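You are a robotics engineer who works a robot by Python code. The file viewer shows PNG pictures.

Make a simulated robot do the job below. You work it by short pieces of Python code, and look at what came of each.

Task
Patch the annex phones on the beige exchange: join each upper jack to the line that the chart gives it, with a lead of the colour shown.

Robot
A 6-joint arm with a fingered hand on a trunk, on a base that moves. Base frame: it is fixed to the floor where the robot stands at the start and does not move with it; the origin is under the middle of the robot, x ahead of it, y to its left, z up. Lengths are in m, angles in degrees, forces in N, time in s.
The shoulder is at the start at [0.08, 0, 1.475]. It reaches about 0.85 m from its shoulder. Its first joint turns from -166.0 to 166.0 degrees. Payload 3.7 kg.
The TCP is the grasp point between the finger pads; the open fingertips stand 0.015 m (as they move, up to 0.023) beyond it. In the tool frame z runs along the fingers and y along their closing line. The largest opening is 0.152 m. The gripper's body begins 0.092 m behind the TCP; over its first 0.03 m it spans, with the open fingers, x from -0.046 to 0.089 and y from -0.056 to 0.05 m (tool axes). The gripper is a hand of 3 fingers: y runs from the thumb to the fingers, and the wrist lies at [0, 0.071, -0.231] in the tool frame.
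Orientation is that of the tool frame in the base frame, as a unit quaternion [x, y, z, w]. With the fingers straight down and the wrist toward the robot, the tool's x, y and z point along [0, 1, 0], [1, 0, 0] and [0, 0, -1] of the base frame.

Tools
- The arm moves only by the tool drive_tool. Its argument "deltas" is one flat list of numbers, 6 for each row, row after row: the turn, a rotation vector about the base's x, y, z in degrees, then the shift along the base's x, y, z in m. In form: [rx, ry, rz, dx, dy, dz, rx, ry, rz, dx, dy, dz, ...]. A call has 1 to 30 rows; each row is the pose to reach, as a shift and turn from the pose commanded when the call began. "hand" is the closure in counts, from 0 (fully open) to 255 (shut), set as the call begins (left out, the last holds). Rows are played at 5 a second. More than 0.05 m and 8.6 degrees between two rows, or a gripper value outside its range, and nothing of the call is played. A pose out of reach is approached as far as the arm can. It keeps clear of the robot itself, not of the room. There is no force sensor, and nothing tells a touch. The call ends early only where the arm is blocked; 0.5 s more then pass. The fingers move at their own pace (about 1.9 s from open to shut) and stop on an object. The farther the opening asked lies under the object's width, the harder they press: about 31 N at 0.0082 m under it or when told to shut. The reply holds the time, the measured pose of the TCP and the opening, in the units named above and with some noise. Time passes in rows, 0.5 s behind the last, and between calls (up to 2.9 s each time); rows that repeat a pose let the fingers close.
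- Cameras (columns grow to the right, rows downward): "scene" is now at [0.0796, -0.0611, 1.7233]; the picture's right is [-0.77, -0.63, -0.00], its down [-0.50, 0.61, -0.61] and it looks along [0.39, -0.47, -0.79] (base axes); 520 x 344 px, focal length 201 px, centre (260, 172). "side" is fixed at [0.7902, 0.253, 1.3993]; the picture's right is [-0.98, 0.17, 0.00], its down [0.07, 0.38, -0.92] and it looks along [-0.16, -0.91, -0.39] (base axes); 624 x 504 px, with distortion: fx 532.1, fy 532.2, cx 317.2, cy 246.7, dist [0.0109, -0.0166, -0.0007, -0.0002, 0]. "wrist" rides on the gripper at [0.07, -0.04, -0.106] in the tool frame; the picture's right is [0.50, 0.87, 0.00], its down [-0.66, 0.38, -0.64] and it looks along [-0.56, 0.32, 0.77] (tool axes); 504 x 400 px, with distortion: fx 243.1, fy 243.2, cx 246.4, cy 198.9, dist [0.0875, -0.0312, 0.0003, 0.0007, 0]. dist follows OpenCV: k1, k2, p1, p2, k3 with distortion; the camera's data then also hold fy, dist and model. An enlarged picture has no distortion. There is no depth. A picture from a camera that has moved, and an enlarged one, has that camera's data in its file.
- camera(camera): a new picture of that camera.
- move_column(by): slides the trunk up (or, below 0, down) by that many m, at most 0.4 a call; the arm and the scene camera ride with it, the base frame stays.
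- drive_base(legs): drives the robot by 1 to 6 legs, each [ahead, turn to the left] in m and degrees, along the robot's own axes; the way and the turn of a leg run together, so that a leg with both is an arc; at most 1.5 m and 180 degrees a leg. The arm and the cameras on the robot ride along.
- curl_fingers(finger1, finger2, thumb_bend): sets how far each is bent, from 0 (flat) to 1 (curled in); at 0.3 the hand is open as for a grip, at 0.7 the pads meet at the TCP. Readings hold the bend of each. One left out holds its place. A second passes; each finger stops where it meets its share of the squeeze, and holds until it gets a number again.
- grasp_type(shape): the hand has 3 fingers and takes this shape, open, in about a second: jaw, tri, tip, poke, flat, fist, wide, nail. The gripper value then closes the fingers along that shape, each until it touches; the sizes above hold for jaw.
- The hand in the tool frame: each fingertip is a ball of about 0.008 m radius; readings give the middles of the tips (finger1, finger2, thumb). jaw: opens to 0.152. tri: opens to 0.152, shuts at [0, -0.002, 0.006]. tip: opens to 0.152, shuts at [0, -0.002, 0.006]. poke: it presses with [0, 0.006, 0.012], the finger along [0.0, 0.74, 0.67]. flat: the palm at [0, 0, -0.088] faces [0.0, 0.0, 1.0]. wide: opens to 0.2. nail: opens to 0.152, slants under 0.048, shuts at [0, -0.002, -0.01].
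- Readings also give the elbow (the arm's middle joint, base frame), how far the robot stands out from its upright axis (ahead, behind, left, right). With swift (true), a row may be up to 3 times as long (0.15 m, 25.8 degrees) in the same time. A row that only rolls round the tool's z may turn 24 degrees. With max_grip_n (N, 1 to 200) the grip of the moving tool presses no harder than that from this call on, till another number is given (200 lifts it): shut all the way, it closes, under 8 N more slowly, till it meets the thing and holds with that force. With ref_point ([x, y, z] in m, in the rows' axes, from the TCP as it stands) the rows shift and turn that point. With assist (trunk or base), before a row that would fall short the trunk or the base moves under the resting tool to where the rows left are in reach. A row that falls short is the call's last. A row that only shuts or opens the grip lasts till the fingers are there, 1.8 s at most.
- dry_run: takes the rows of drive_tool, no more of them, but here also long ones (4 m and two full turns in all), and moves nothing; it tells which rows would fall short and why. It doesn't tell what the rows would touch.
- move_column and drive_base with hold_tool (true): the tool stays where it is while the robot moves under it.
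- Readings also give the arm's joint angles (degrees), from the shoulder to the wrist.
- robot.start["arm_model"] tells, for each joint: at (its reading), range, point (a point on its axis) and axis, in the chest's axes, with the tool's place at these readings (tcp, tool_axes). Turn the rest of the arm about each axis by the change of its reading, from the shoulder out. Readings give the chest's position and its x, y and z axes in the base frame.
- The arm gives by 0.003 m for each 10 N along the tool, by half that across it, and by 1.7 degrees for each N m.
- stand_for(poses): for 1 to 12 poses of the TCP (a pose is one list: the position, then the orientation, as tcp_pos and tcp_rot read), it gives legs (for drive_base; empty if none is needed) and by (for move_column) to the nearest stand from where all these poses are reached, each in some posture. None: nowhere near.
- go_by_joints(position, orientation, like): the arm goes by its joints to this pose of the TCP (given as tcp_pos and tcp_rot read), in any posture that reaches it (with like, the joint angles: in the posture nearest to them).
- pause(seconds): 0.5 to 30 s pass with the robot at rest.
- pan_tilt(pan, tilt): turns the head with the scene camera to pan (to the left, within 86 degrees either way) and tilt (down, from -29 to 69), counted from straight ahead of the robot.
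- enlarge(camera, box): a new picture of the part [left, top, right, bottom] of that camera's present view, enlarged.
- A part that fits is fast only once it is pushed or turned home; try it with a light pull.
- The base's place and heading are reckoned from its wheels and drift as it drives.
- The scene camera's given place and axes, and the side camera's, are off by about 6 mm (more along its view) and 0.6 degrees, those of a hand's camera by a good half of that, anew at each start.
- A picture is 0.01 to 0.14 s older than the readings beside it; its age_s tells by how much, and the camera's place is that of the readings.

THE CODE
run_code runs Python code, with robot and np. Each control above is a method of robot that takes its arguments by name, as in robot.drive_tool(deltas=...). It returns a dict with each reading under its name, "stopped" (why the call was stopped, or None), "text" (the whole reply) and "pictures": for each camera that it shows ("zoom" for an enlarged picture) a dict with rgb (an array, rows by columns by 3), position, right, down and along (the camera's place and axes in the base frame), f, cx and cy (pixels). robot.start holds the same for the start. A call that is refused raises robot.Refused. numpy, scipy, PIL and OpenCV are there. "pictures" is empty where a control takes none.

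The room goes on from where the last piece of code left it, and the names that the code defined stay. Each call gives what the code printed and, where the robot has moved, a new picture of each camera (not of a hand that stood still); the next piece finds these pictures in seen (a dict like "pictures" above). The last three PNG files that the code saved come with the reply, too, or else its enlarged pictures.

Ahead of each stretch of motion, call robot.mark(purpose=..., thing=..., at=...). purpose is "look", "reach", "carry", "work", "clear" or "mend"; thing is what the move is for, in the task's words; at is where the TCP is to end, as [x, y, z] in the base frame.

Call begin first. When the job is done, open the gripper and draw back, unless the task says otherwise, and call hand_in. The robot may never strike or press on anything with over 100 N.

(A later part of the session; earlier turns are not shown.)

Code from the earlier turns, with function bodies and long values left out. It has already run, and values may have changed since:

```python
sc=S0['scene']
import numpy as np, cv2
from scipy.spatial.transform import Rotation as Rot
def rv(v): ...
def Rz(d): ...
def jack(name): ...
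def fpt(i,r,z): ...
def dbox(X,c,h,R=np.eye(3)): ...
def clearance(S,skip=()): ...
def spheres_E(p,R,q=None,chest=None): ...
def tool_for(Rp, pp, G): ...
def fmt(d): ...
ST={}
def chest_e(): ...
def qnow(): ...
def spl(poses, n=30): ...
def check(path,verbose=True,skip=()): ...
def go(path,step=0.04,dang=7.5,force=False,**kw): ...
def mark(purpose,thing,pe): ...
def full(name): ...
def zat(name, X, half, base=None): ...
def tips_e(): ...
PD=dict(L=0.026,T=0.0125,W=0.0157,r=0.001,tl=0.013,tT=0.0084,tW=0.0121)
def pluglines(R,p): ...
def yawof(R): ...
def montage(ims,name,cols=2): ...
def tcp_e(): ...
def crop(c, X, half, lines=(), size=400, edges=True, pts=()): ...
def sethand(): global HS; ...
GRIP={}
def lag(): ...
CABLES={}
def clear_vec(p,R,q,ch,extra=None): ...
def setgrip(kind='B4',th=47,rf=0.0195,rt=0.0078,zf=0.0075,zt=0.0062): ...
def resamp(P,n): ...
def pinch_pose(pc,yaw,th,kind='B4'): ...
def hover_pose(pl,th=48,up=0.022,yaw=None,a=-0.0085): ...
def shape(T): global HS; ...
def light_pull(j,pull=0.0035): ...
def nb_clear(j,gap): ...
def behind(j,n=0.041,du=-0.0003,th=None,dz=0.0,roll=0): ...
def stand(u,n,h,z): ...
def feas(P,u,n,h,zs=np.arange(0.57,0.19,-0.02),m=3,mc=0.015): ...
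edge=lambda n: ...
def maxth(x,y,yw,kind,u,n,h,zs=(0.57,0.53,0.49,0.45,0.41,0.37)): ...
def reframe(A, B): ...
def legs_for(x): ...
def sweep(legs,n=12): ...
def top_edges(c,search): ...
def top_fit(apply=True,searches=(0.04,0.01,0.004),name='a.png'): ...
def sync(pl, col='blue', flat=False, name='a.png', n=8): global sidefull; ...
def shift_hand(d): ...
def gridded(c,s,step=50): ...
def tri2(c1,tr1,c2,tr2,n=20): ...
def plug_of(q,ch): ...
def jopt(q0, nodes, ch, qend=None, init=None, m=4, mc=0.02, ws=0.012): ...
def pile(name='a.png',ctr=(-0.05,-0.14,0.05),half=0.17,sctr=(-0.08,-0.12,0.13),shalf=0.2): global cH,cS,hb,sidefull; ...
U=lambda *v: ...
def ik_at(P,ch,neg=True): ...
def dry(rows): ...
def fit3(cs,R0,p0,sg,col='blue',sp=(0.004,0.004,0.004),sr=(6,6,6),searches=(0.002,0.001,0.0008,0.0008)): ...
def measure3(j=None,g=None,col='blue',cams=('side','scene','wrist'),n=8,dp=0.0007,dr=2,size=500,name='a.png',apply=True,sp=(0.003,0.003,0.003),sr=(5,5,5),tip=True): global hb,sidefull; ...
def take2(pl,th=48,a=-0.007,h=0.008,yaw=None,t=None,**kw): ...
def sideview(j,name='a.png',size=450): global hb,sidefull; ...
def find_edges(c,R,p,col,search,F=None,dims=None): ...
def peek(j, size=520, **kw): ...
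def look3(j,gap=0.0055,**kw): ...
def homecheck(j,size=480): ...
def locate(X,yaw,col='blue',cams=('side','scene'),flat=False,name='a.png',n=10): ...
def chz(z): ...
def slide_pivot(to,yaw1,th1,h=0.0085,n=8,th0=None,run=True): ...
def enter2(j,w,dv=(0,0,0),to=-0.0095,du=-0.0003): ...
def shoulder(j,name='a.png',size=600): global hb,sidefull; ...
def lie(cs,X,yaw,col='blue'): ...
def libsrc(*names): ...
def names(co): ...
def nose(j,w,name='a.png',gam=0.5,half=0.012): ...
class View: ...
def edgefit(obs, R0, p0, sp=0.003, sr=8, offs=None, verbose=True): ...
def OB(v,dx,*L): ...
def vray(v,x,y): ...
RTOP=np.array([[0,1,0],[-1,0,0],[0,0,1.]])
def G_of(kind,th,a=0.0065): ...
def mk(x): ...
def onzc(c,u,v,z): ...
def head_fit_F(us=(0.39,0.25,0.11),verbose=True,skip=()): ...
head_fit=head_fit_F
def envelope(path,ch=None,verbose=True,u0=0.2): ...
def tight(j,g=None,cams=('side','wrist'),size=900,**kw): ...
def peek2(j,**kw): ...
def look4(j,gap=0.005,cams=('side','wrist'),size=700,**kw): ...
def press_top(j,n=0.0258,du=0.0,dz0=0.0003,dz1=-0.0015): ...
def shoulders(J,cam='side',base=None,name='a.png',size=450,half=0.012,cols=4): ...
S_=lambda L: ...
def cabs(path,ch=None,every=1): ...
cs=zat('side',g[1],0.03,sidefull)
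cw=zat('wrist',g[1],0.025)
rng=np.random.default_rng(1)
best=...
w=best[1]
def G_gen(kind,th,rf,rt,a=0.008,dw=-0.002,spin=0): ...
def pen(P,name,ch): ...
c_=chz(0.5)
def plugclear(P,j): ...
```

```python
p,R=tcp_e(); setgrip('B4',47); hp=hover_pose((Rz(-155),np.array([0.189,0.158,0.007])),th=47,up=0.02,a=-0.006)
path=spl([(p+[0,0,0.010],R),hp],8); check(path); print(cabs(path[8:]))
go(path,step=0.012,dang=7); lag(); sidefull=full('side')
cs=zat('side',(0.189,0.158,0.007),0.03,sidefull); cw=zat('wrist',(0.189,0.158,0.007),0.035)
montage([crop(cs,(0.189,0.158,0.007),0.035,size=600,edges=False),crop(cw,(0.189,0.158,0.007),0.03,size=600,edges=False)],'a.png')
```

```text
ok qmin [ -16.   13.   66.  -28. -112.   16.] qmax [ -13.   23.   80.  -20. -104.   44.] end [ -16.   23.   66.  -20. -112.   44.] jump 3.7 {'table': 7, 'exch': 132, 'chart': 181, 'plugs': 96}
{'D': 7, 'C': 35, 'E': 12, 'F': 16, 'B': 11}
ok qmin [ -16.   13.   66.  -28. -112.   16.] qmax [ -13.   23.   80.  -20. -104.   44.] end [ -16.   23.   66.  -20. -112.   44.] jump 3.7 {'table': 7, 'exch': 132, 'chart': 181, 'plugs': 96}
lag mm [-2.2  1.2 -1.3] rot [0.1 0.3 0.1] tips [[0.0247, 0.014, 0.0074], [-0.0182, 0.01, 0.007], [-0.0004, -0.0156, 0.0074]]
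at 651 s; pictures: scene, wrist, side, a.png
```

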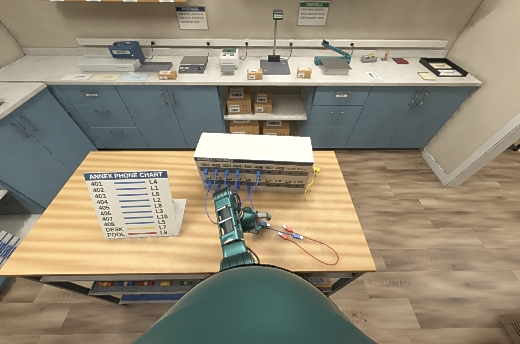

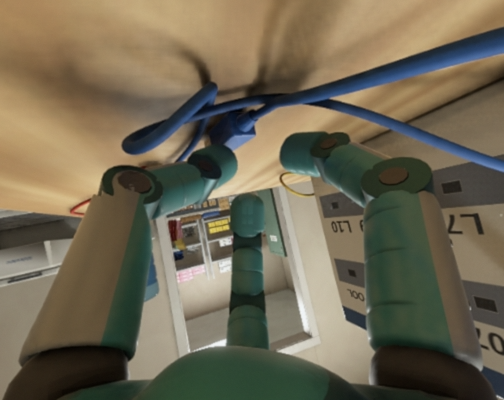

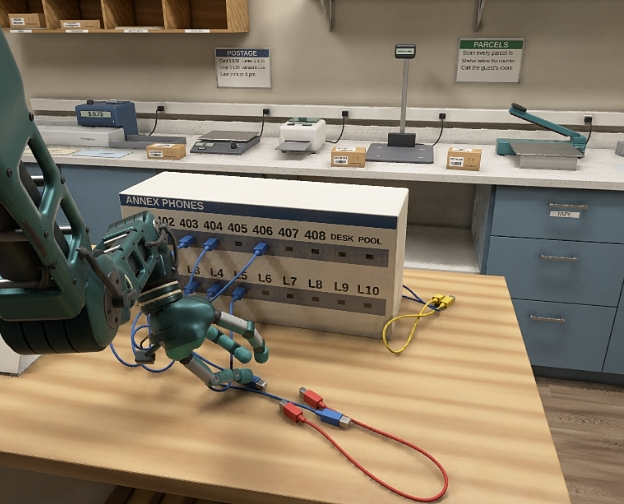

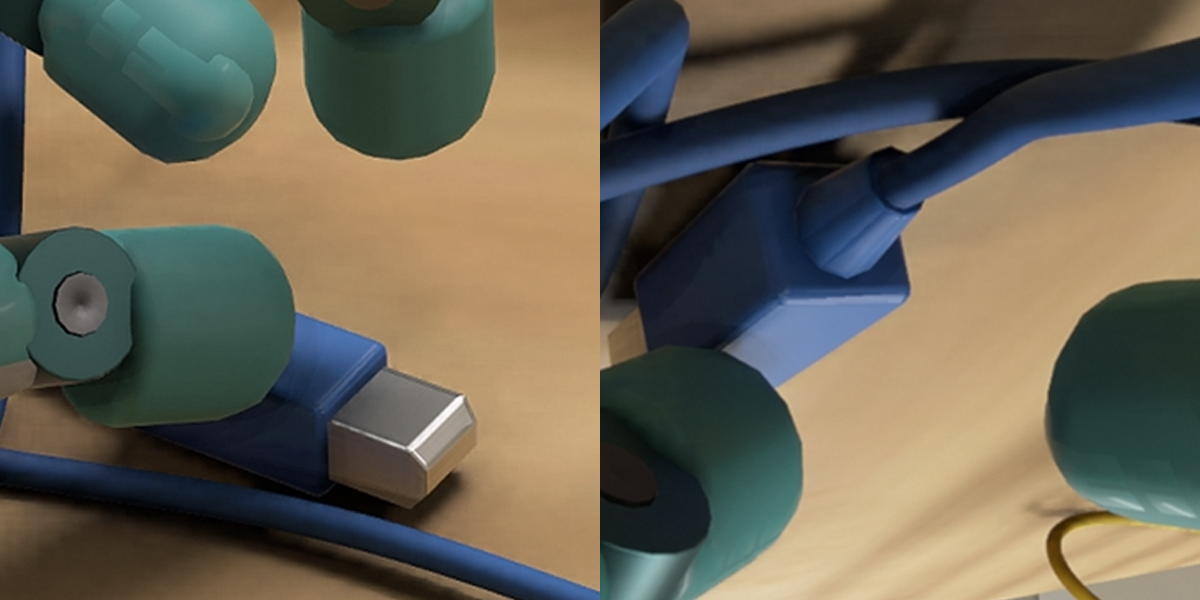

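```python
best=None; rng=np.random.default_rng(1)
for k in range(14):
    R_g=Rz(168+rng.normal()*5)@rv([np.radians(92+rng.normal()*4),0,0])
    o=fit3([cs,cw],R_g,np.array([0.187,0.176,0.0068])+rng.normal(size=3)*[0.002,0.002,0.0003],[0.0002,0.0012],'blue',(0.003,0.001,0.003),(6,6,6),searches=(0.004,0.002,0.001,0.0008))
    if best is None or o[0]>best[0]: best=o
w=best[1]; ST['lastE']=best[4]; print(best[0],w[1],yawof(w[0]),Rot.from_matrix(Rz(yawof(w[0])).T@w[0]).as_rotvec(degrees=True).round(1),(best[2]*1e3).round(1))
b,fh=head_fit(); hb=b.moved(*fh)
vH=View(zat('scene',(0.17,0.17,0.005),0.09,hb).moved(*fh),(0.17,0.17,0.005),0.08,700); c3=zat('side',(0.19,0.17,0.01),0.07,sidefull)
montage([crop(best[3][0],w[1],0.03,pluglines(*w),size=600),crop(best[3][1],w[1],0.025,pluglines(*w),size=600),crop(c3,(0.19,0.17,0.01),0.08,[(C[i],C[i+1]) for C in CABLES.values() for i in range(len(C)-1)],size=600,edges=False)],'a.png',cols=3)
print(tips_e().round(4))
```

```text
79.43849840232201 [0.1885 0.1735 0.0062] 167.6007272769712 [88.9  1.7 -1.6] [[ 0.1 -0.   0. ]
 [-3.3  1.   0.8]]
face: n 83 inl 83 med 0.28 rot [-0.07 -0.09  0.16] shift mm [-0.39  5.76  1.84]
[[0.208  0.1463 0.0254]
 [0.1759 0.1673 0.0451]
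 [0.1918 0.1814 0.0222]]
at 651 s; pictures: a.png
```

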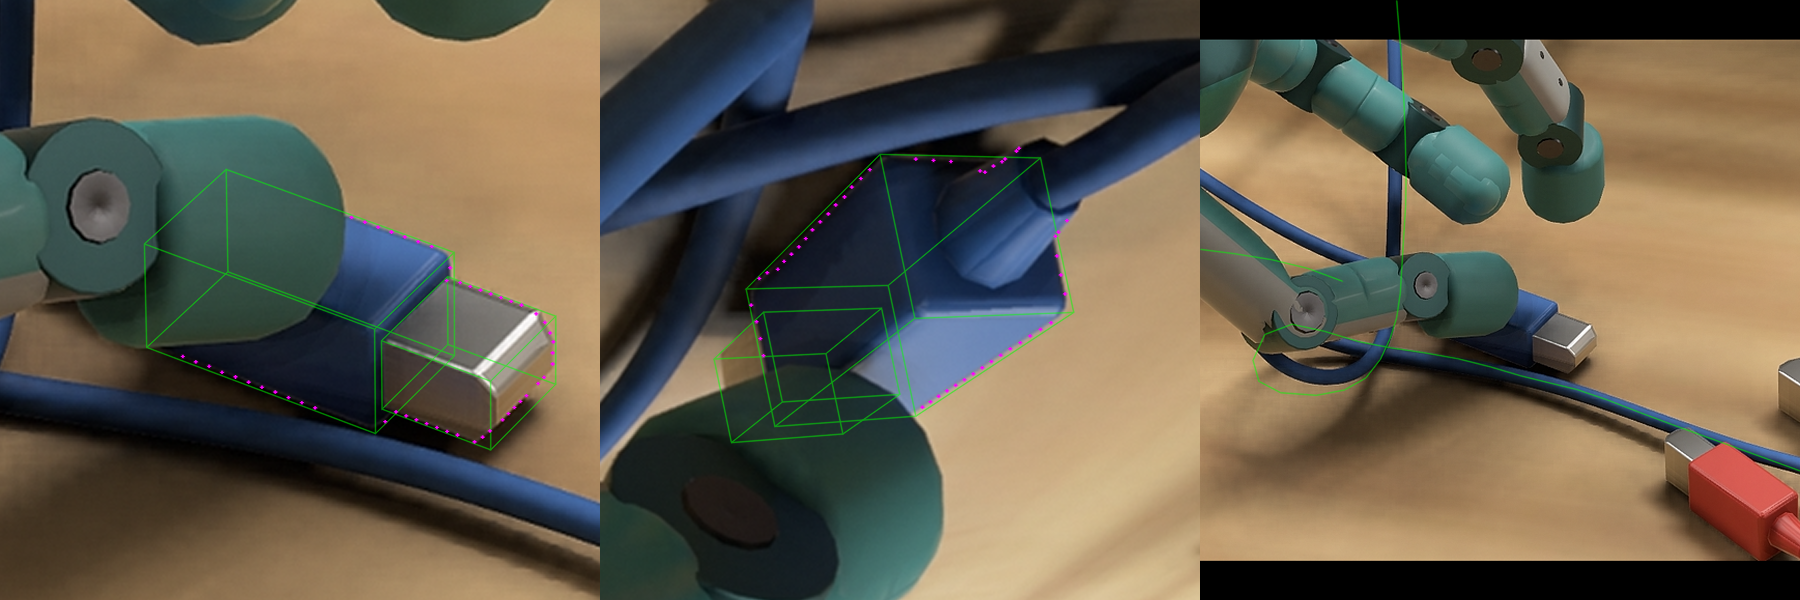

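```python
p,R=tcp_e(); ST['cmd']=(p+[-0.0028,0.0008,0.0006],R)
mth=np.array([0,-0.0148,0.007])
def thumb_pose(X,yaw,th,roll):
    R=Rz(yaw)@rv([np.radians(roll),0,0])@Rz(-yaw)@pinch_pose([0,0,0],yaw,th,'B4')[1]; return (np.array(X)-R@mth,R)
way=[thumb_pose((0.187,0.195,0.024),-150,40,10),thumb_pose((0.1875,0.1915,0.0135),-148,38,14),thumb_pose((0.185,0.18,0.011),-147,38,14),thumb_pose((0.181,0.168,0.009),-146,38,13),thumb_pose((0.179,0.161,0.009),-145,38,12)]
for P in way:
    T=np.array(ST['r']['fingertips'])@P[1].T+P[0]; print((T*1e3).round().astype(int).tolist(),cabs([P]),round(1e3*clearance(spheres_E(*P,None,chest_e()))['table']))
path=spl(way,6); check(path)
```

```text
[[205, 163, 33], [168, 182, 44], [187, 196, 23]] {'D': 35, 'C': 55, 'E': 16, 'F': 25, 'B': 46} 18
[[206, 161, 25], [168, 178, 33], [187, 192, 13]] {'D': 38, 'C': 56, 'E': 6, 'F': 21, 'B': 46} 8
[[204, 149, 23], [165, 167, 31], [185, 181, 10]] {'D': 29, 'C': 55, 'E': 5, 'F': 28, 'B': 39} 5
[[201, 138, 20], [162, 154, 29], [181, 169, 8]] {'D': 20, 'C': 56, 'E': 4, 'F': 29, 'B': 33} 3
[[199, 131, 19], [160, 146, 29], [179, 162, 8]] {'D': 16, 'C': 56, 'E': 7, 'F': 29, 'B': 30} 3
ok qmin [ -16.    9.   69.  -20. -113.   25.] qmax [  -7.   21.   90.  -12. -104.   43.] end [  -7.   14.   81.  -13. -104.   25.] jump 2.7 {'table': 3, 'exch': 121, 'chart': 189, 'plugs': 95}
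at 651 s; pictures: none, as the robot has not moved
```

```python
mark('mend','move the second plug of the '+ST['what']+' clear for a pinch',way[-1][0])
go(path,step=0.008,dang=5); lag(); sidefull=full('side'); Xp=np.array([0.186,0.148,0.007])
cs=zat('side',Xp,0.03,sidefull); cw=zat('wrist',Xp,0.035)
montage([crop(cs,Xp,0.04,size=600,edges=False),crop(cw,Xp,0.03,size=600,edges=False)],'a.png')
```

```text
ok qmin [ -16.    9.   69.  -20. -113.   25.] qmax [  -7.   21.   90.  -12. -104.   43.] end [  -7.   14.   81.  -13. -104.   25.] jump 2.7 {'table': 3, 'exch': 121, 'chart': 189, 'plugs': 95}
lag mm [-0.3  0.6 -0.6] rot [ 0.2  0.1 -0.1] tips [[0.0247, 0.014, 0.0074], [-0.0182, 0.01, 0.007], [-0.0004, -0.0156, 0.0074]]
at 653 s; pictures: scene, wrist, side, a.png
```

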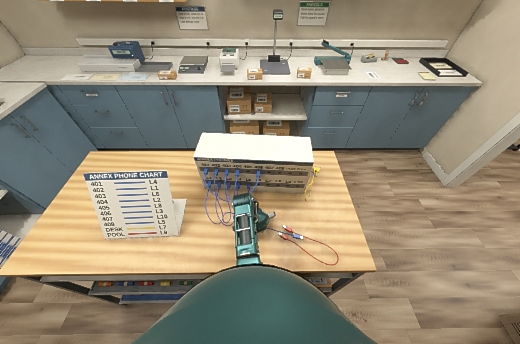

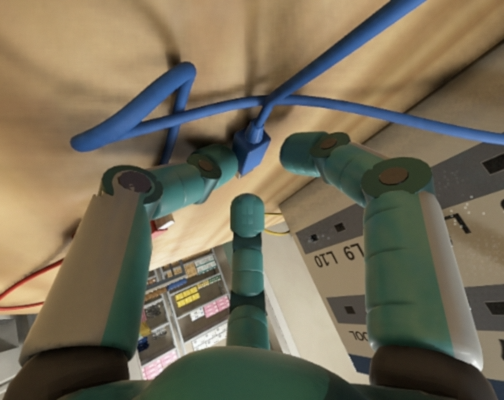

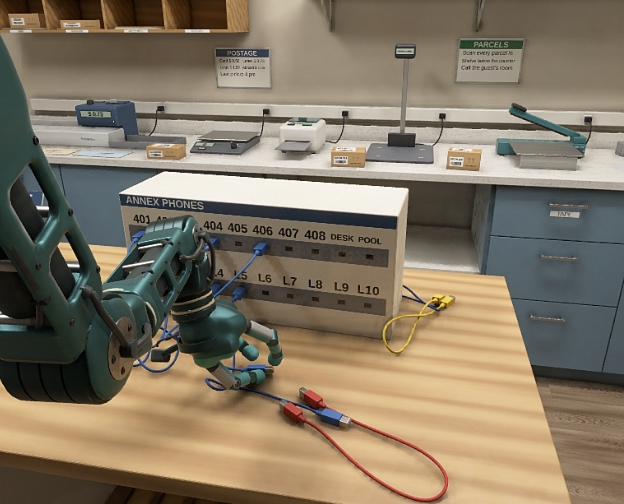

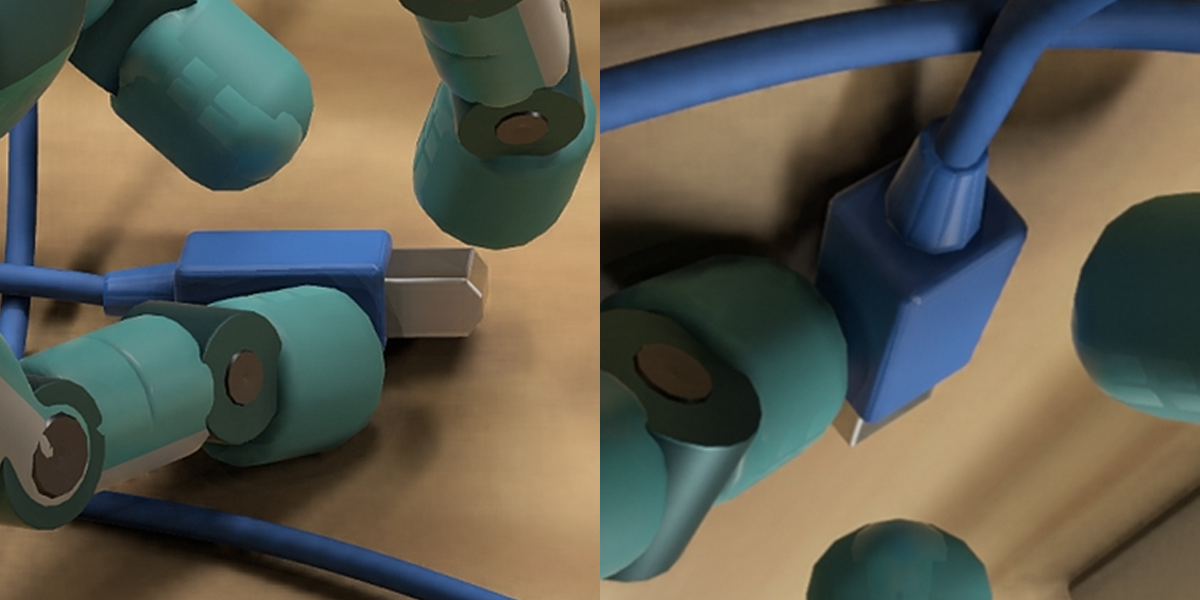

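```python
def fit2v(cs,cw,R_c,p_c,sg=(0.0002,0.0012),sp=(0.003,0.003,0.001),n=14,col='blue',name='a.png',sr=(6,6,6)):
    best=None; rng=np.random.default_rng(1)
    for k in range(n):
        o=fit3([cs,cw],Rz(rng.normal()*4*(k>0))@R_c@rv([np.radians(rng.normal()*4*(k>0)),0,0]),np.array(p_c)+rng.normal(size=3)*[0.0015,0.0015,0.0003]*(k>0),list(sg),col,sp,sr,searches=(0.004,0.002,0.001,0.0008))
        if best is None or o[0]>best[0]: best=o
    w=best[1]; ST['lastE']=best[4]; print('score',round(best[0],1),w[1],'yaw',round(yawof(w[0]),1),'tilt',Rot.from_matrix(Rz(yawof(w[0])).T@w[0]).as_rotvec(degrees=True).round(1),'off',(best[2]*1e3).round(1).tolist())
    print('tips (a,t,z)',((((tips_e()+best[2][1])-w[1]*[1,1,0])@Rz(yawof(w[0])))*1e3).round(1).tolist())
    if name: montage([crop(best[3][0],w[1],0.03,pluglines(*w),size=600),crop(best[3][1],w[1],0.025,pluglines(*w),size=600)],name)
    return w,best[2][1]
w,off=fit2v(cs,cw,Rz(-163),(0.186,0.150,0.0072))
```

```text
score 67.5 [0.1886 0.1469 0.0067] yaw -162.8 tilt [-19.1   2.4   0.4] off [[-0.0, 0.0, 0.0], [-0.0, -1.0, 0.2]]
tips (a,t,z) [[-5.2, 19.6, 19.6], [27.5, -7.0, 28.8], [5.6, -16.0, 8.5]]
at 653 s; pictures: a.png
```

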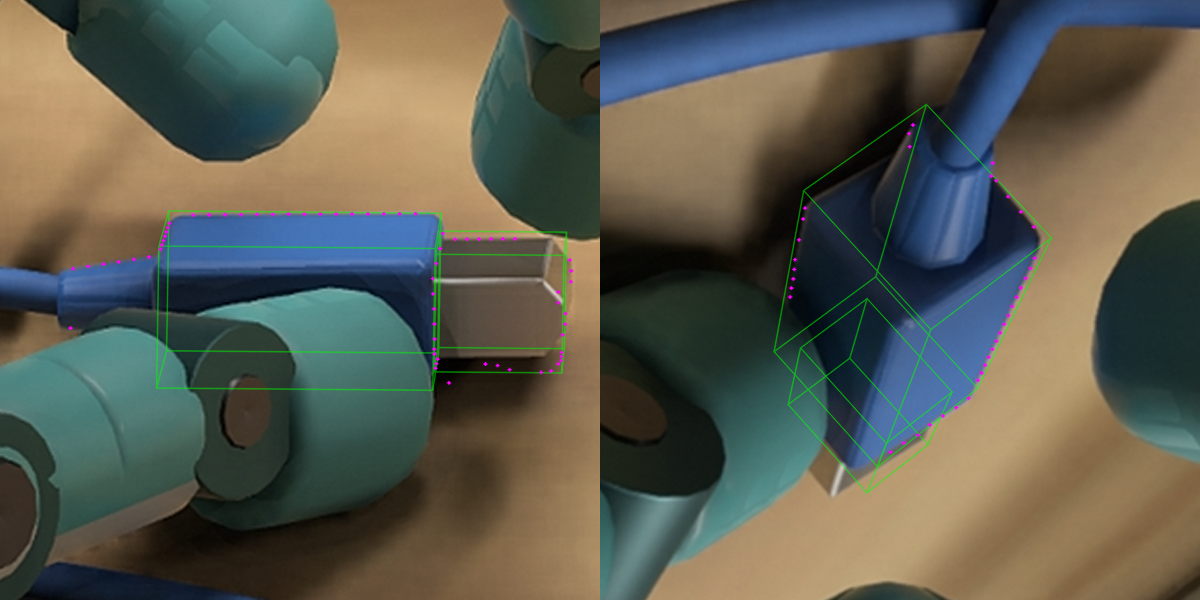

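```python
w,off=fit2v(cs,cw,Rz(-163)@rv([np.radians(76),0,0]),(0.188,0.147,0.0078))
```

```text
score 89.3 [0.1879 0.1484 0.0082] yaw -164.2 tilt [74.8  0.5 -0.4] off [[0.0, -0.0, -0.0], [-0.6, -0.2, 0.8]]
tips (a,t,z) [[-5.5, 20.2, 20.2], [27.8, -5.6, 29.3], [6.1, -15.1, 9.1]]
at 653 s; pictures: a.png
```

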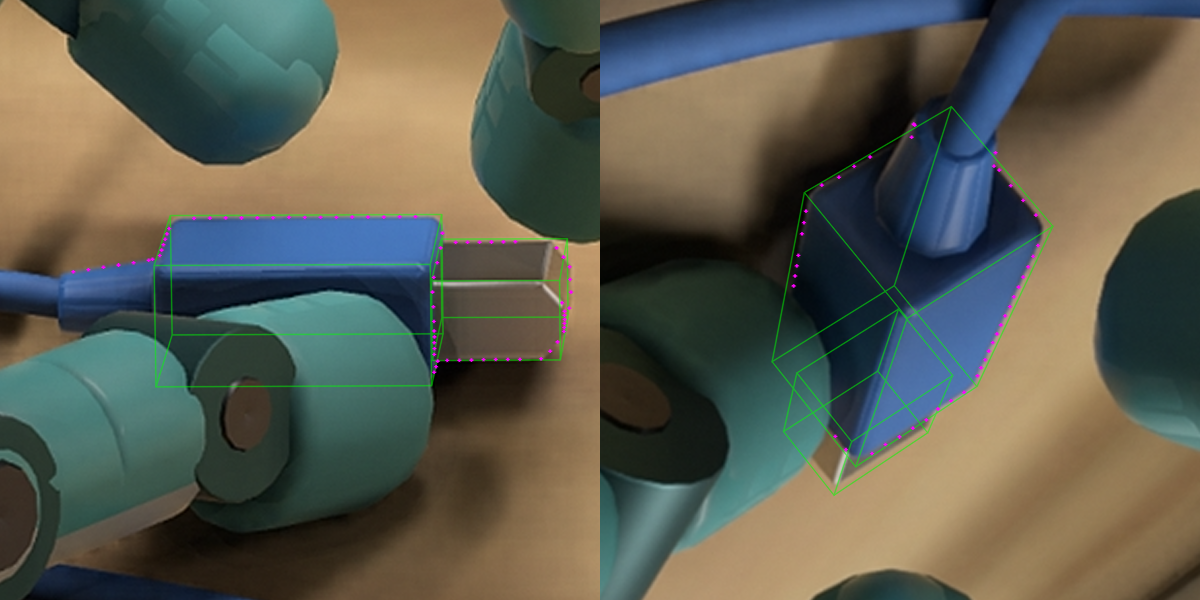

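```python
p,R=tcp_e(); ST['cmd']=(p+0.8*off,R)
def grasp_by_thumb(pc,yawp,yawh,th,a,h,half,clear,rt=0.0148,kind='B4'):
    Rt=pinch_pose([0,0,0],yawh,th,kind)[1]; sg=-1 if kind=='B4' else 1
    return (np.r_[pc[:2],0]+Rz(yawp)@[a,sg*(half+0.0075+clear),h]-Rt@np.array([0,-rt,0.0068]),Rt)
pc=np.array([0.1878,0.1493,0.00625])
for yh in (-154,-150,-146):
    for th in (45,48):
        P=grasp_by_thumb(pc,-164,yh,th,-0.005,0.0086,0.00715,0.0005); T=np.array(ST['r']['fingertips'])@P[1].T+P[0]
        print(yh,th,(((T-pc*[1,1,0])@Rz(-164))*1e3).round(1).tolist(),cabs([P]),round(1e3*clearance(spheres_E(*P,None,chest_e()))['table']))
```

```text
-154 45 [[-11.1, 22.2, 11.1], [15.1, -6.3, 30.1], [-4.6, -15.9, 8.0]] {'D': -1, 'C': 32, 'E': -4, 'F': 3, 'B': -5} 2
-154 48 [[-11.2, 22.2, 11.2], [14.0, -6.5, 31.2], [-4.6, -15.9, 8.0]] {'D': 0, 'C': 30, 'E': -5, 'F': -2, 'B': -9} 3
-150 45 [[-13.6, 21.7, 11.1], [14.5, -4.9, 30.1], [-4.5, -15.9, 8.0]] {'D': 5, 'C': 34, 'E': -2, 'F': 10, 'B': 0} 2
-150 48 [[-13.8, 21.7, 11.2], [13.4, -5.2, 31.2], [-4.5, -15.9, 8.0]] {'D': 8, 'C': 31, 'E': -3, 'F': 6, 'B': -6} 3
-146 45 [[-16.2, 21.0, 11.1], [13.7, -3.5, 30.1], [-4.5, -15.8, 8.0]] {'D': 11, 'C': 34, 'E': -4, 'F': 17, 'B': 5} 2
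-146 48 [[-16.3, 21.0, 11.2], [12.6, -3.9, 31.2], [-4.5, -15.8, 8.0]] {'D': 10, 'C': 33, 'E': -5, 'F': 15, 'B': 1} 3
at 653 s; pictures: none, as the robot has not moved
```

```python
b,fh=head_fit(); hb=b.moved(*fh); Xc=(0.33,0.18,0.04)
vH=View(zat('scene',Xc,0.09,hb).moved(*fh),Xc,0.09,900); vS2=View(zat('side',Xc,0.09,sidefull),Xc,0.09,900)
L_=[(C[i],C[i+1]) for C in CABLES.values() for i in range(len(C)-1)]
montage([vH.img(L_,gam=0.85),vS2.img(L_,gam=0.85)],'a.png')
```

```text
face: n 83 inl 83 med 0.25 rot [-0.07 -0.09  0.16] shift mm [-0.5   5.77  1.82]
at 653 s; pictures: a.png
```

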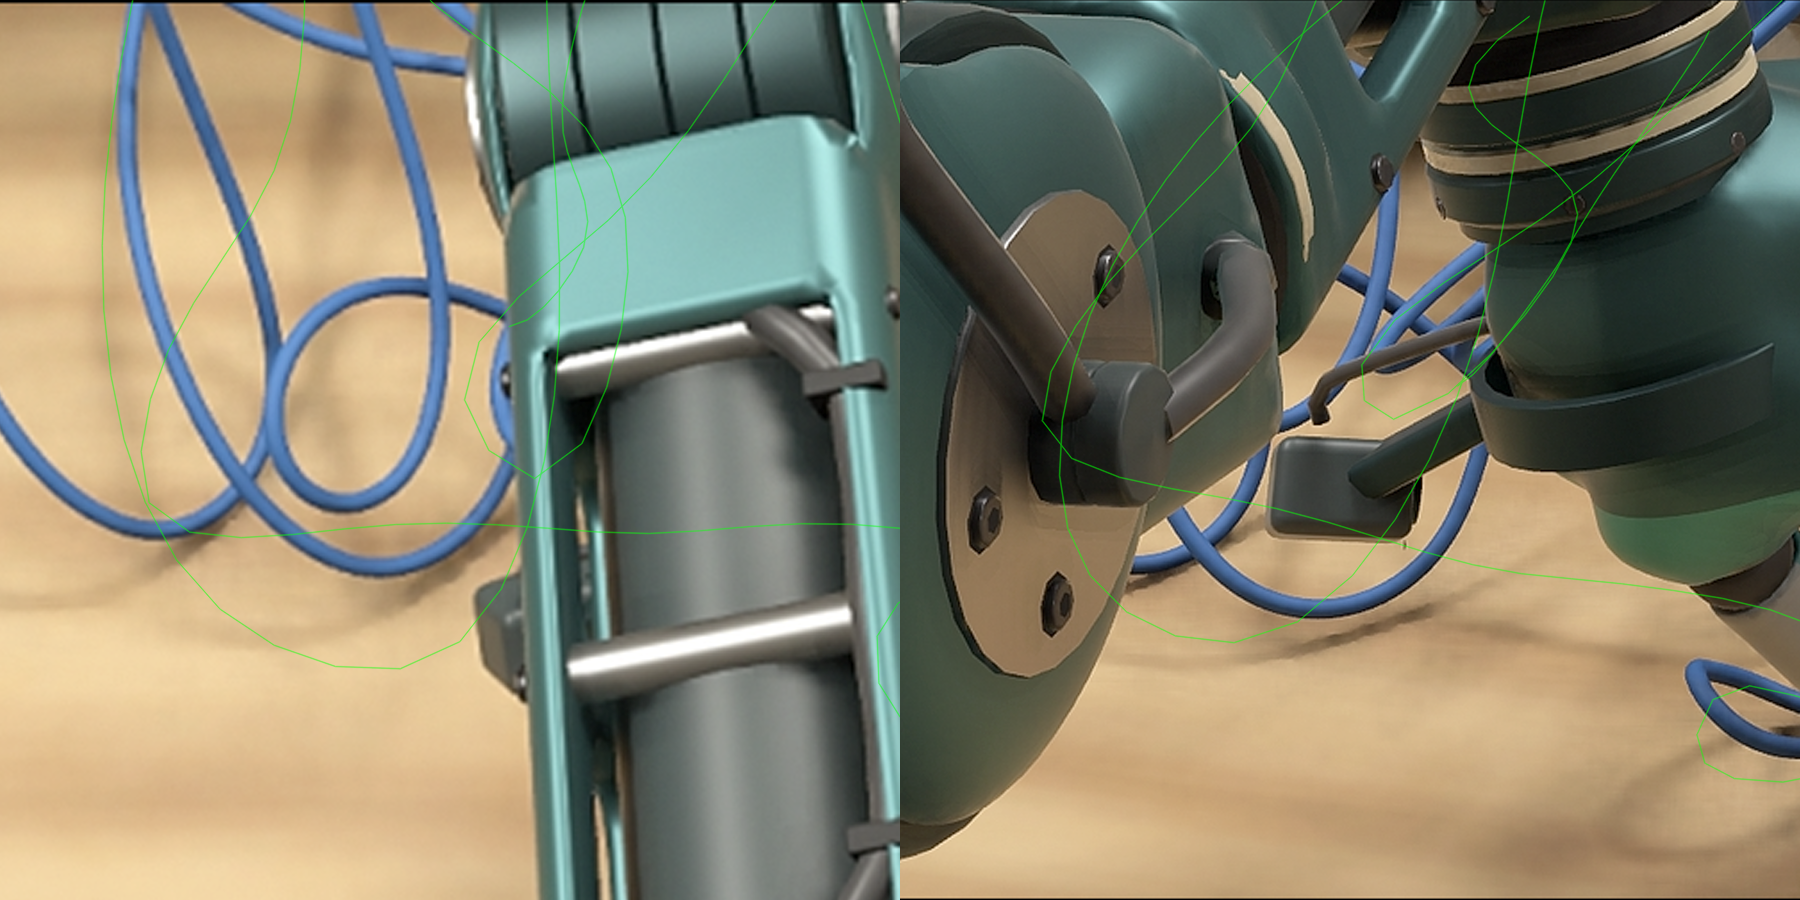

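```python
CB=tri2(vH,[(240,480),(310,548),(380,570),(450,540),(510,470)],vS2,[(265,490),(275,510),(320,565),(370,598),(420,610),(480,595),(540,545),(580,460)],n=8); print((CB*1e3).round().astype(int).tolist())
CABLES['B']=resamp(np.r_[[[0.317,0.04,0.152],[0.315,0.08,0.138],[0.313,0.125,0.09],[0.314,0.16,0.048]],CB[::-1],[[0.40,0.14,0.045],[0.408,0.09,0.06],[0.408,0.04,0.0625]]],40)
CABLES['F']=resamp([[0.225,0.16,0.015],[0.27,0.16,0.03],[0.32,0.15,0.045],[0.355,0.15,0.05],[0.365,0.18,0.055],[0.345,0.20,0.065],[0.33,0.175,0.085],[0.335,0.13,0.115],[0.35,0.08,0.145],[0.362,0.045,0.152]],36)
for yh in (-158,-154,-150):
    for th in (47,49):
        P=grasp_by_thumb(pc,-164,yh,th,-0.0072,0.0086,0.00715,0.0005); T=np.array(ST['r']['fingertips'])@P[1].T+P[0]
        print(yh,th,(((T-pc*[1,1,0])@Rz(-164))*1e3).round(1).tolist(),cabs([P]),'cam',(P[0]+P[1]@[0.07,-0.04,-0.11]).round(3))
print(qnow().round(),ST['r']['bend'])
```

```text
gap mm [1 0 0 0 0 0 0 0]
[[374, 181, 23], [364, 193, 33], [358, 194, 23], [350, 195, 16], [341, 190, 7], [334, 183, 3], [328, 175, 4], [322, 168, 8]]
-158 47 [[-10.7, 22.5, 11.2], [12.8, -7.8, 30.8], [-6.8, -15.9, 8.0]] {'D': -7, 'C': 24, 'E': -5, 'F': 17, 'B': 15} cam [0.323 0.193 0.04 ]
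-158 49 [[-10.8, 22.5, 11.2], [12.0, -7.9, 31.5], [-6.8, -15.9, 8.0]] {'D': -3, 'C': 25, 'E': -6, 'F': 18, 'B': 14} cam [0.324 0.194 0.035]
-154 47 [[-13.3, 22.2, 11.2], [12.2, -6.4, 30.8], [-6.8, -15.9, 8.0]] {'D': -1, 'C': 29, 'E': -4, 'F': 18, 'B': 20} cam [0.32  0.202 0.04 ]
-154 49 [[-13.4, 22.2, 11.2], [11.4, -6.5, 31.5], [-6.8, -15.9, 8.0]] {'D': 1, 'C': 28, 'E': -5, 'F': 18, 'B': 17} cam [0.321 0.203 0.035]
-150 47 [[-15.9, 21.7, 11.2], [11.5, -5.1, 30.8], [-6.7, -15.9, 8.0]] {'D': 7, 'C': 31, 'E': -4, 'F': 16, 'B': 25} cam [0.318 0.211 0.04 ]
-150 49 [[-16.0, 21.7, 11.2], [10.8, -5.3, 31.5], [-6.7, -15.9, 8.0]] {'D': 6, 'C': 29, 'E': -5, 'F': 14, 'B': 22} cam [0.318 0.212 0.035]
[  -7.   14.   80.  -13. -104.   26.] [0.59, 0.63, 0.67]
at 653 s; pictures: none, as the robot has not moved
```

```python
sidefull=full('side'); 
from PIL import Image
Image.fromarray(sidefull['rgb']).save('s.png')
w=robot.camera(camera='wrist')['pictures']['wrist']; Image.fromarray(w['rgb']).resize((1008,800)).save('w.png')
sc=robot.camera(camera='scene')['pictures']['scene']; Image.fromarray(sc['rgb']).resize((1040,688)).save('sc.png')
print(tcp_e(), qnow(), chest_e(), GRIP)
```

```text
Traceback (most recent call last):
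  File "code400", line 3, in <module>
    Image.fromarray(sidefull['rgb']).save('s.png')
                    ~~~~~~~~^^^^^^^
TypeError: 'Cam' object is not subscriptable
at 653 s; pictures: none, as the robot has not moved
```

```python
print([a for a in dir(sidefull) if not a.startswith('_')])
def snap(names=('side','wrist','scene')):
    for nm in names:
        w=robot.camera(camera=nm)['pictures'][nm]; im=Image.fromarray(w['rgb']); im.resize((im.width*2,im.height*2),Image.LANCZOS).save(nm+'.png')
snap()
print(tcp_e(), qnow(), chest_e(), GRIP)
```

```text
['R', 'cx', 'cy', 'depth', 'dist', 'f', 'fy', 'moved', 'on', 'p', 'proj', 'ray', 'rgb', 'sample', 't']
(array([0.18  , 0.1527, 0.0237]), array([[ 0.9217, -0.079 , -0.3799],
       [-0.2866, -0.7985, -0.5294],
       [-0.2615,  0.5968, -0.7586]])) [  -7.    14.5   80.4  -13.  -103.5   25.6] (array([[ 0.0555,  0.9985,  0.    ],
       [-0.9985,  0.0555, -0.0003],
       [-0.0003, -0.    ,  1.    ]]), array([0.1913, 0.674 , 0.5732])) {'kind': 'B4', 'l': 0, 'r': 2, 't': 1, 'th': 47, 'G': (array([[-0.5185,  0.6924, -0.5018],
       [ 0.4448,  0.7196,  0.5333],
       [ 0.7303,  0.0533, -0.681 ]]), array([0.0084, 0.001 , 0.0069])), 'f': 0}
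at 653 s; pictures: side.png, wrist.png, scene.png
```

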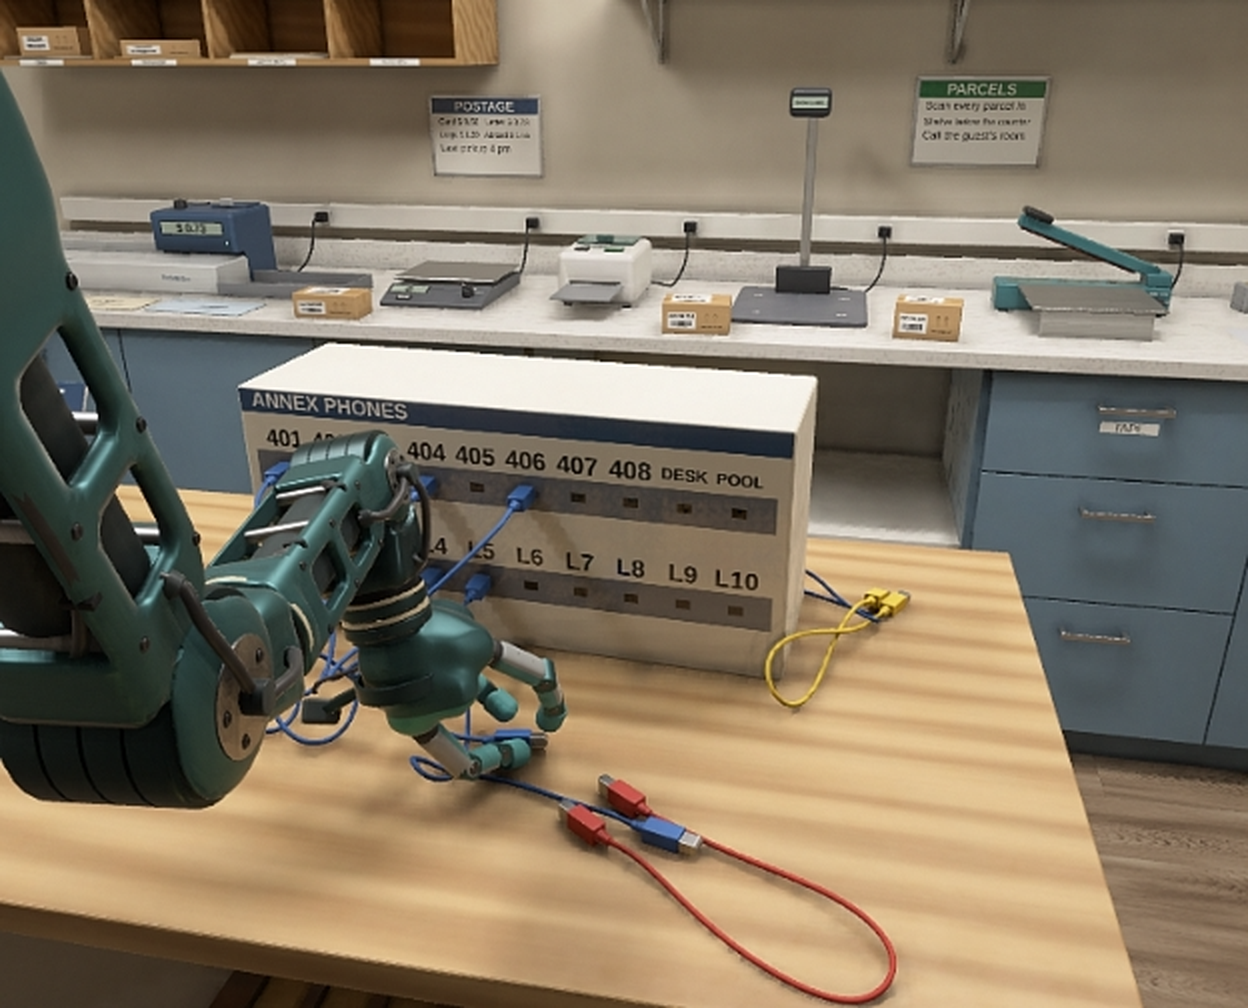

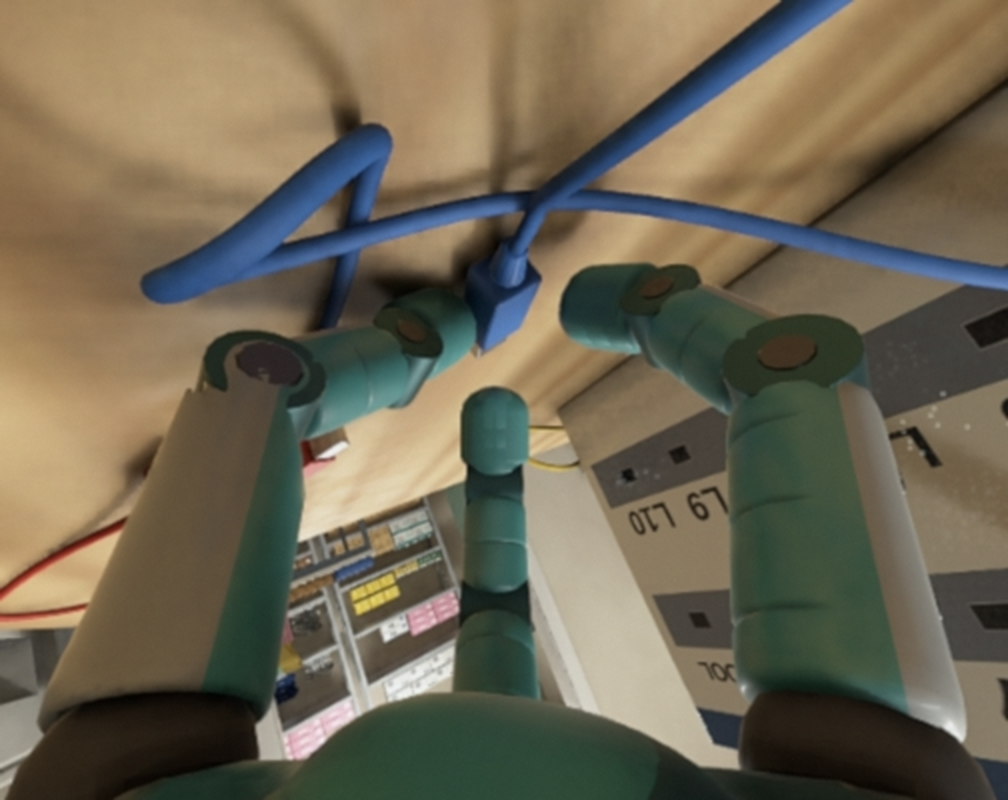

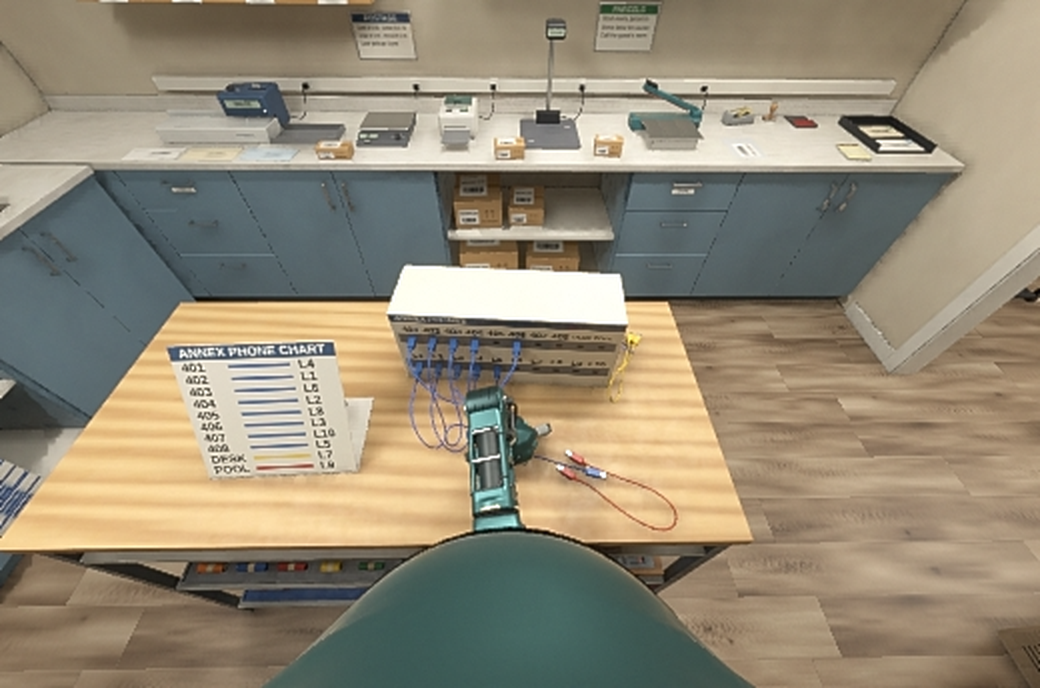

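```python
sidefull=full('side'); pc=np.array([0.188,0.149,0.0075])
cs=zat('side',pc,0.03,sidefull); cw=zat('wrist',pc,0.035)
print(PD)
R_c=Rz(-164)@rv([np.radians(90-15),0,0])
for r0 in (75,105):
    R_c=Rz(-164)@rv([np.radians(r0),0,0])
    w,off=fit2v(cs,cw,R_c,pc,name='a%d.png'%r0,n=8)
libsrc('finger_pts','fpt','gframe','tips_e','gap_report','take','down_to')
print(ST['r']['fingertips'],ST['r']['bend'])
```

```text
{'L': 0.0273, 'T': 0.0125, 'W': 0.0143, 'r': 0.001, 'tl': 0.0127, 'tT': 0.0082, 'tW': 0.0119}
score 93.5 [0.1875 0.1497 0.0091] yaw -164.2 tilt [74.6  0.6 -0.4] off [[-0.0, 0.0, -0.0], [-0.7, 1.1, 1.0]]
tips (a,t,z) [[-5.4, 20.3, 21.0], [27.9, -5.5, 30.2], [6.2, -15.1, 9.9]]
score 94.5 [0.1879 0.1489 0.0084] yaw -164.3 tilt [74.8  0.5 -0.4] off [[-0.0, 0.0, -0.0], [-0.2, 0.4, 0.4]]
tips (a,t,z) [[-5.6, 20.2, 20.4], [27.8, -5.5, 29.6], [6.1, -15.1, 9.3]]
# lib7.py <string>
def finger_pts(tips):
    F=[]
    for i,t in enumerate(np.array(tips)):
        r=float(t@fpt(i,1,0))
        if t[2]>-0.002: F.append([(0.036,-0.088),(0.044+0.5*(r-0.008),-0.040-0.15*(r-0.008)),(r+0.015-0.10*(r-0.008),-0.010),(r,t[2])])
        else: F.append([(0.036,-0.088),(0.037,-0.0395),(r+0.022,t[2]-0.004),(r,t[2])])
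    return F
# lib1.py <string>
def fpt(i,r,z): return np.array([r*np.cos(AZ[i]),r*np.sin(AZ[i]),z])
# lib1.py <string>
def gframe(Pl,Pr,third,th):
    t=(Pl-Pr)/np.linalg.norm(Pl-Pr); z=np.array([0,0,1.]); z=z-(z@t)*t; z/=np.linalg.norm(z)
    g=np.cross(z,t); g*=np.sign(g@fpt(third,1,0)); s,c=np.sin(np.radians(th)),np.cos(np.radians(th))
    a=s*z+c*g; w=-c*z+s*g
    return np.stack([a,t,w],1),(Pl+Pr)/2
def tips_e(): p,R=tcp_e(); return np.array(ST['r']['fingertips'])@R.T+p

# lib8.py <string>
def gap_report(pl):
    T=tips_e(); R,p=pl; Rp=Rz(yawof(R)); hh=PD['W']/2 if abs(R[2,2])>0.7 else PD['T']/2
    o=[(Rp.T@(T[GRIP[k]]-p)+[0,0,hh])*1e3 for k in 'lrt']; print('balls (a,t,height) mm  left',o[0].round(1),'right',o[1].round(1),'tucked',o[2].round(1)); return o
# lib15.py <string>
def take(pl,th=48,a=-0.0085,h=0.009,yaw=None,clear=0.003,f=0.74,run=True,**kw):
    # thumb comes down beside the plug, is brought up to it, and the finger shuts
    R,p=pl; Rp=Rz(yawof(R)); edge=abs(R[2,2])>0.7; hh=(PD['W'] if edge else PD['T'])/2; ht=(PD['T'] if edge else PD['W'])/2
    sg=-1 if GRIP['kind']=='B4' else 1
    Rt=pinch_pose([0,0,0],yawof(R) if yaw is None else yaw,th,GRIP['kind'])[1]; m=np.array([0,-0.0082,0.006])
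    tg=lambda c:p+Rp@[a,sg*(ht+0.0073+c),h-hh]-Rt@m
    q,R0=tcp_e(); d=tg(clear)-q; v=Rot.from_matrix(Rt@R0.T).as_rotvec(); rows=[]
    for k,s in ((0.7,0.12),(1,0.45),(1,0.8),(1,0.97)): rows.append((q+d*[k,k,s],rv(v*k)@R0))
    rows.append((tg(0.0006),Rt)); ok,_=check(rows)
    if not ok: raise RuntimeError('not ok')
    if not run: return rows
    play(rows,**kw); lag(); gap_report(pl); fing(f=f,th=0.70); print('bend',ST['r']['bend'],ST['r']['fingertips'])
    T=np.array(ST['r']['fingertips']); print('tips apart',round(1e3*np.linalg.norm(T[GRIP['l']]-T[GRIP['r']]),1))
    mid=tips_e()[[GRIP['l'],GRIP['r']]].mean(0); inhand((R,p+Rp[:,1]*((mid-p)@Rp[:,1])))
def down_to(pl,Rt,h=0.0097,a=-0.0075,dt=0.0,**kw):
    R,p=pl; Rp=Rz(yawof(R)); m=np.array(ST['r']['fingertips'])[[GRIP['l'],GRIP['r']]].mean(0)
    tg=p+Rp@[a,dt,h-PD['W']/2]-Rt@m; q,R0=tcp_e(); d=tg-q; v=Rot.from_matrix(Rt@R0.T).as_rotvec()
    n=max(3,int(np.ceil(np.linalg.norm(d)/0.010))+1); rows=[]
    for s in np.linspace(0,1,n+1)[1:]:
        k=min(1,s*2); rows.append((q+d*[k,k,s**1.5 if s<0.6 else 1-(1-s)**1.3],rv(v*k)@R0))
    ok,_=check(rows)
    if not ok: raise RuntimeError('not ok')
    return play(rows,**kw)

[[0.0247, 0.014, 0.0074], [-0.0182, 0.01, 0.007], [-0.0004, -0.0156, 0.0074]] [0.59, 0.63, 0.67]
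at 653 s; pictures: a75.png, a105.png
```

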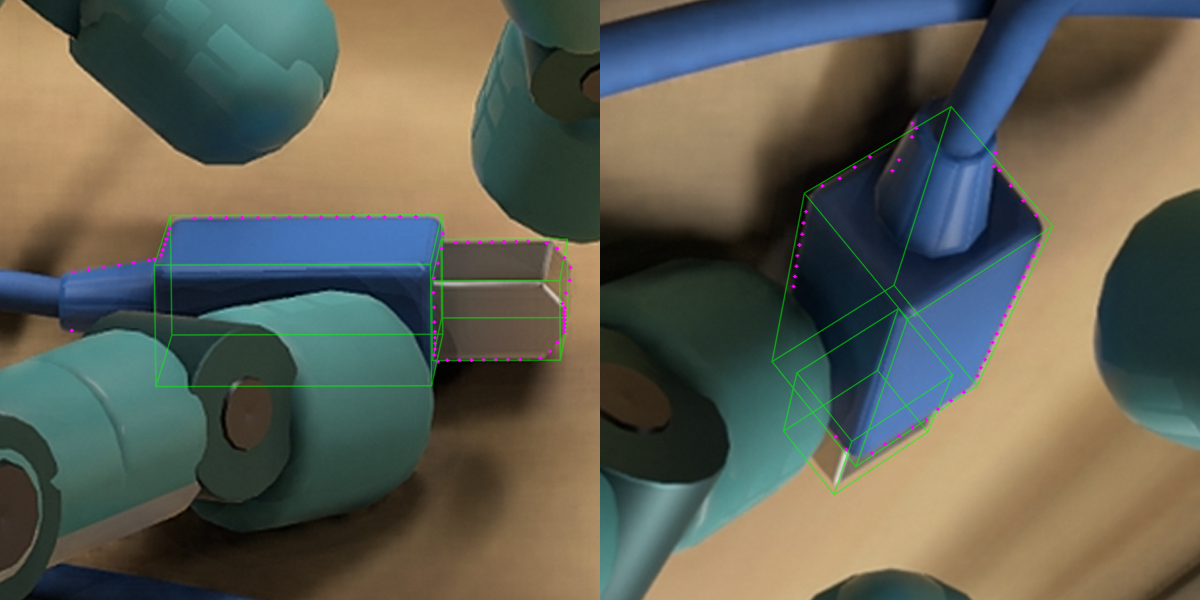

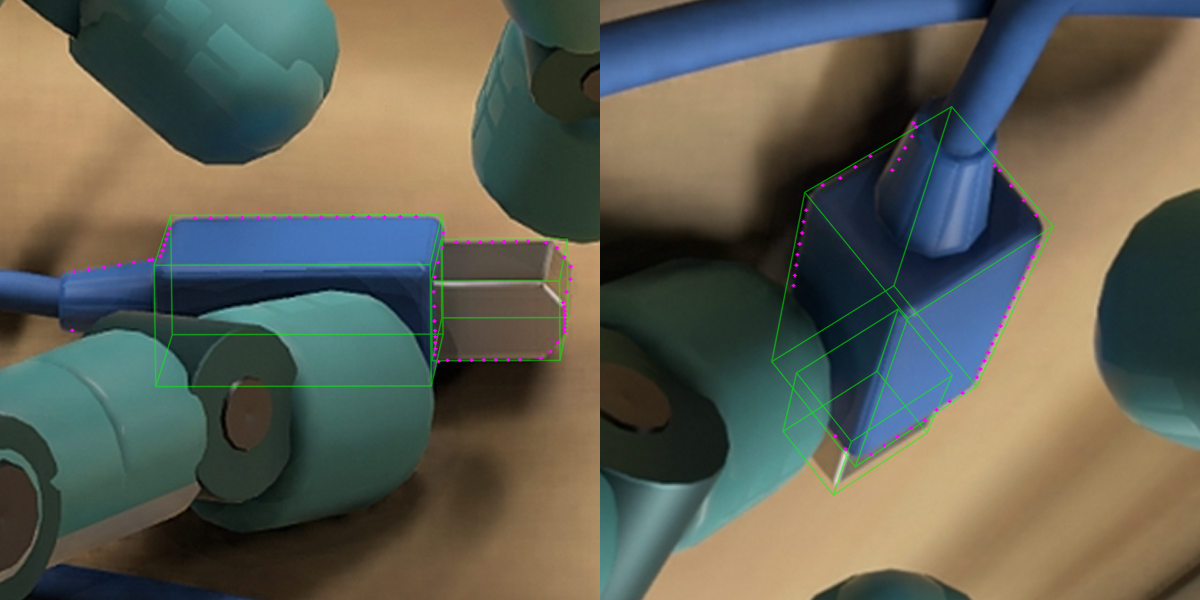

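```python
def Ppinch(pc,yawp,yawh,th,a=-0.0075,h=0.0092,rf=0.0217,rt=0.0115,kind='B4',dt=0.0):
    old=dict(GRIP); setgrip(kind,th,rf=rf,rt=rt,zf=0.0072,zt=0.0066); G=GRIP['G']; GRIP.update(old)
    return tool_for(Rz(yawh),np.r_[pc[:2],0]+Rz(yawp)@[a,dt,h],G)
pc=np.array([0.1873,0.151,0.00625])
for yh in (-154,-159,-164):
    for th in (46,49):
        P=Ppinch(pc,-164,yh,th); q=ik_at(P,chest_e())
        T=np.array([fpt(0,0.0284,0.0074),fpt(1,0.0208,0.007),fpt(2,0.0148,0.007)])@P[1].T+P[0]
        print(yh,th,q.round(),cabs([P]),fmt(clearance(spheres_E(*P,q,chest_e()))),((T-pc*[1,1,0])@Rz(-164)*1e3).round(1).tolist())
```

```text
-154 46 [ -15.   28.   53.  -20. -108.   42.] {'D': 2, 'C': 30, 'E': -4, 'F': 16, 'B': 23} {'table': 0, 'exch': 121, 'chart': 176, 'plugs': 87} [[-12.6, 20.3, 7.5], [13.4, -5.9, 29.1], [-5.7, -17.1, 7.4]]
-154 49 [ -16.   28.   51.  -22. -106.   45.] {'D': 0, 'C': 26, 'E': -5, 'F': 13, 'B': 18} {'table': -1, 'exch': 121, 'chart': 167, 'plugs': 88} [[-12.6, 20.3, 7.4], [12.4, -6.1, 30.0], [-5.6, -17.0, 7.3]]
-159 46 [ -15.   31.   48.  -18. -107.   48.] {'D': -6, 'C': 25, 'E': -5, 'F': 17, 'B': 17} {'table': 0, 'exch': 113, 'chart': 174, 'plugs': 82} [[-10.9, 20.7, 7.5], [12.8, -7.7, 29.1], [-7.2, -17.2, 7.4]]
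-159 49 [ -16.   32.   45.  -20. -105.   50.] {'D': 0, 'C': 21, 'E': -5, 'F': 16, 'B': 12} {'table': -1, 'exch': 116, 'chart': 164, 'plugs': 83} [[-10.8, 20.7, 7.4], [11.8, -7.8, 30.0], [-7.1, -17.1, 7.3]]
-164 46 [ -14.   35.   41.  -16. -105.   53.] {'D': -2, 'C': 15, 'E': -5, 'F': 17, 'B': 7} {'table': 0, 'exch': 100, 'chart': 173, 'plugs': 77} [[-9.0, 20.9, 7.5], [12.1, -9.4, 29.1], [-8.7, -17.1, 7.4]]
-164 49 [ -16.   36.   37.  -17. -103.   56.] {'D': -3, 'C': 16, 'E': -5, 'F': 10, 'B': 7} {'table': -1, 'exch': 103, 'chart': 162, 'plugs': 77} [[-8.9, 20.9, 7.4], [11.0, -9.4, 30.0], [-8.6, -17.1, 7.3]]
at 653 s; pictures: none, as the robot has not moved
```

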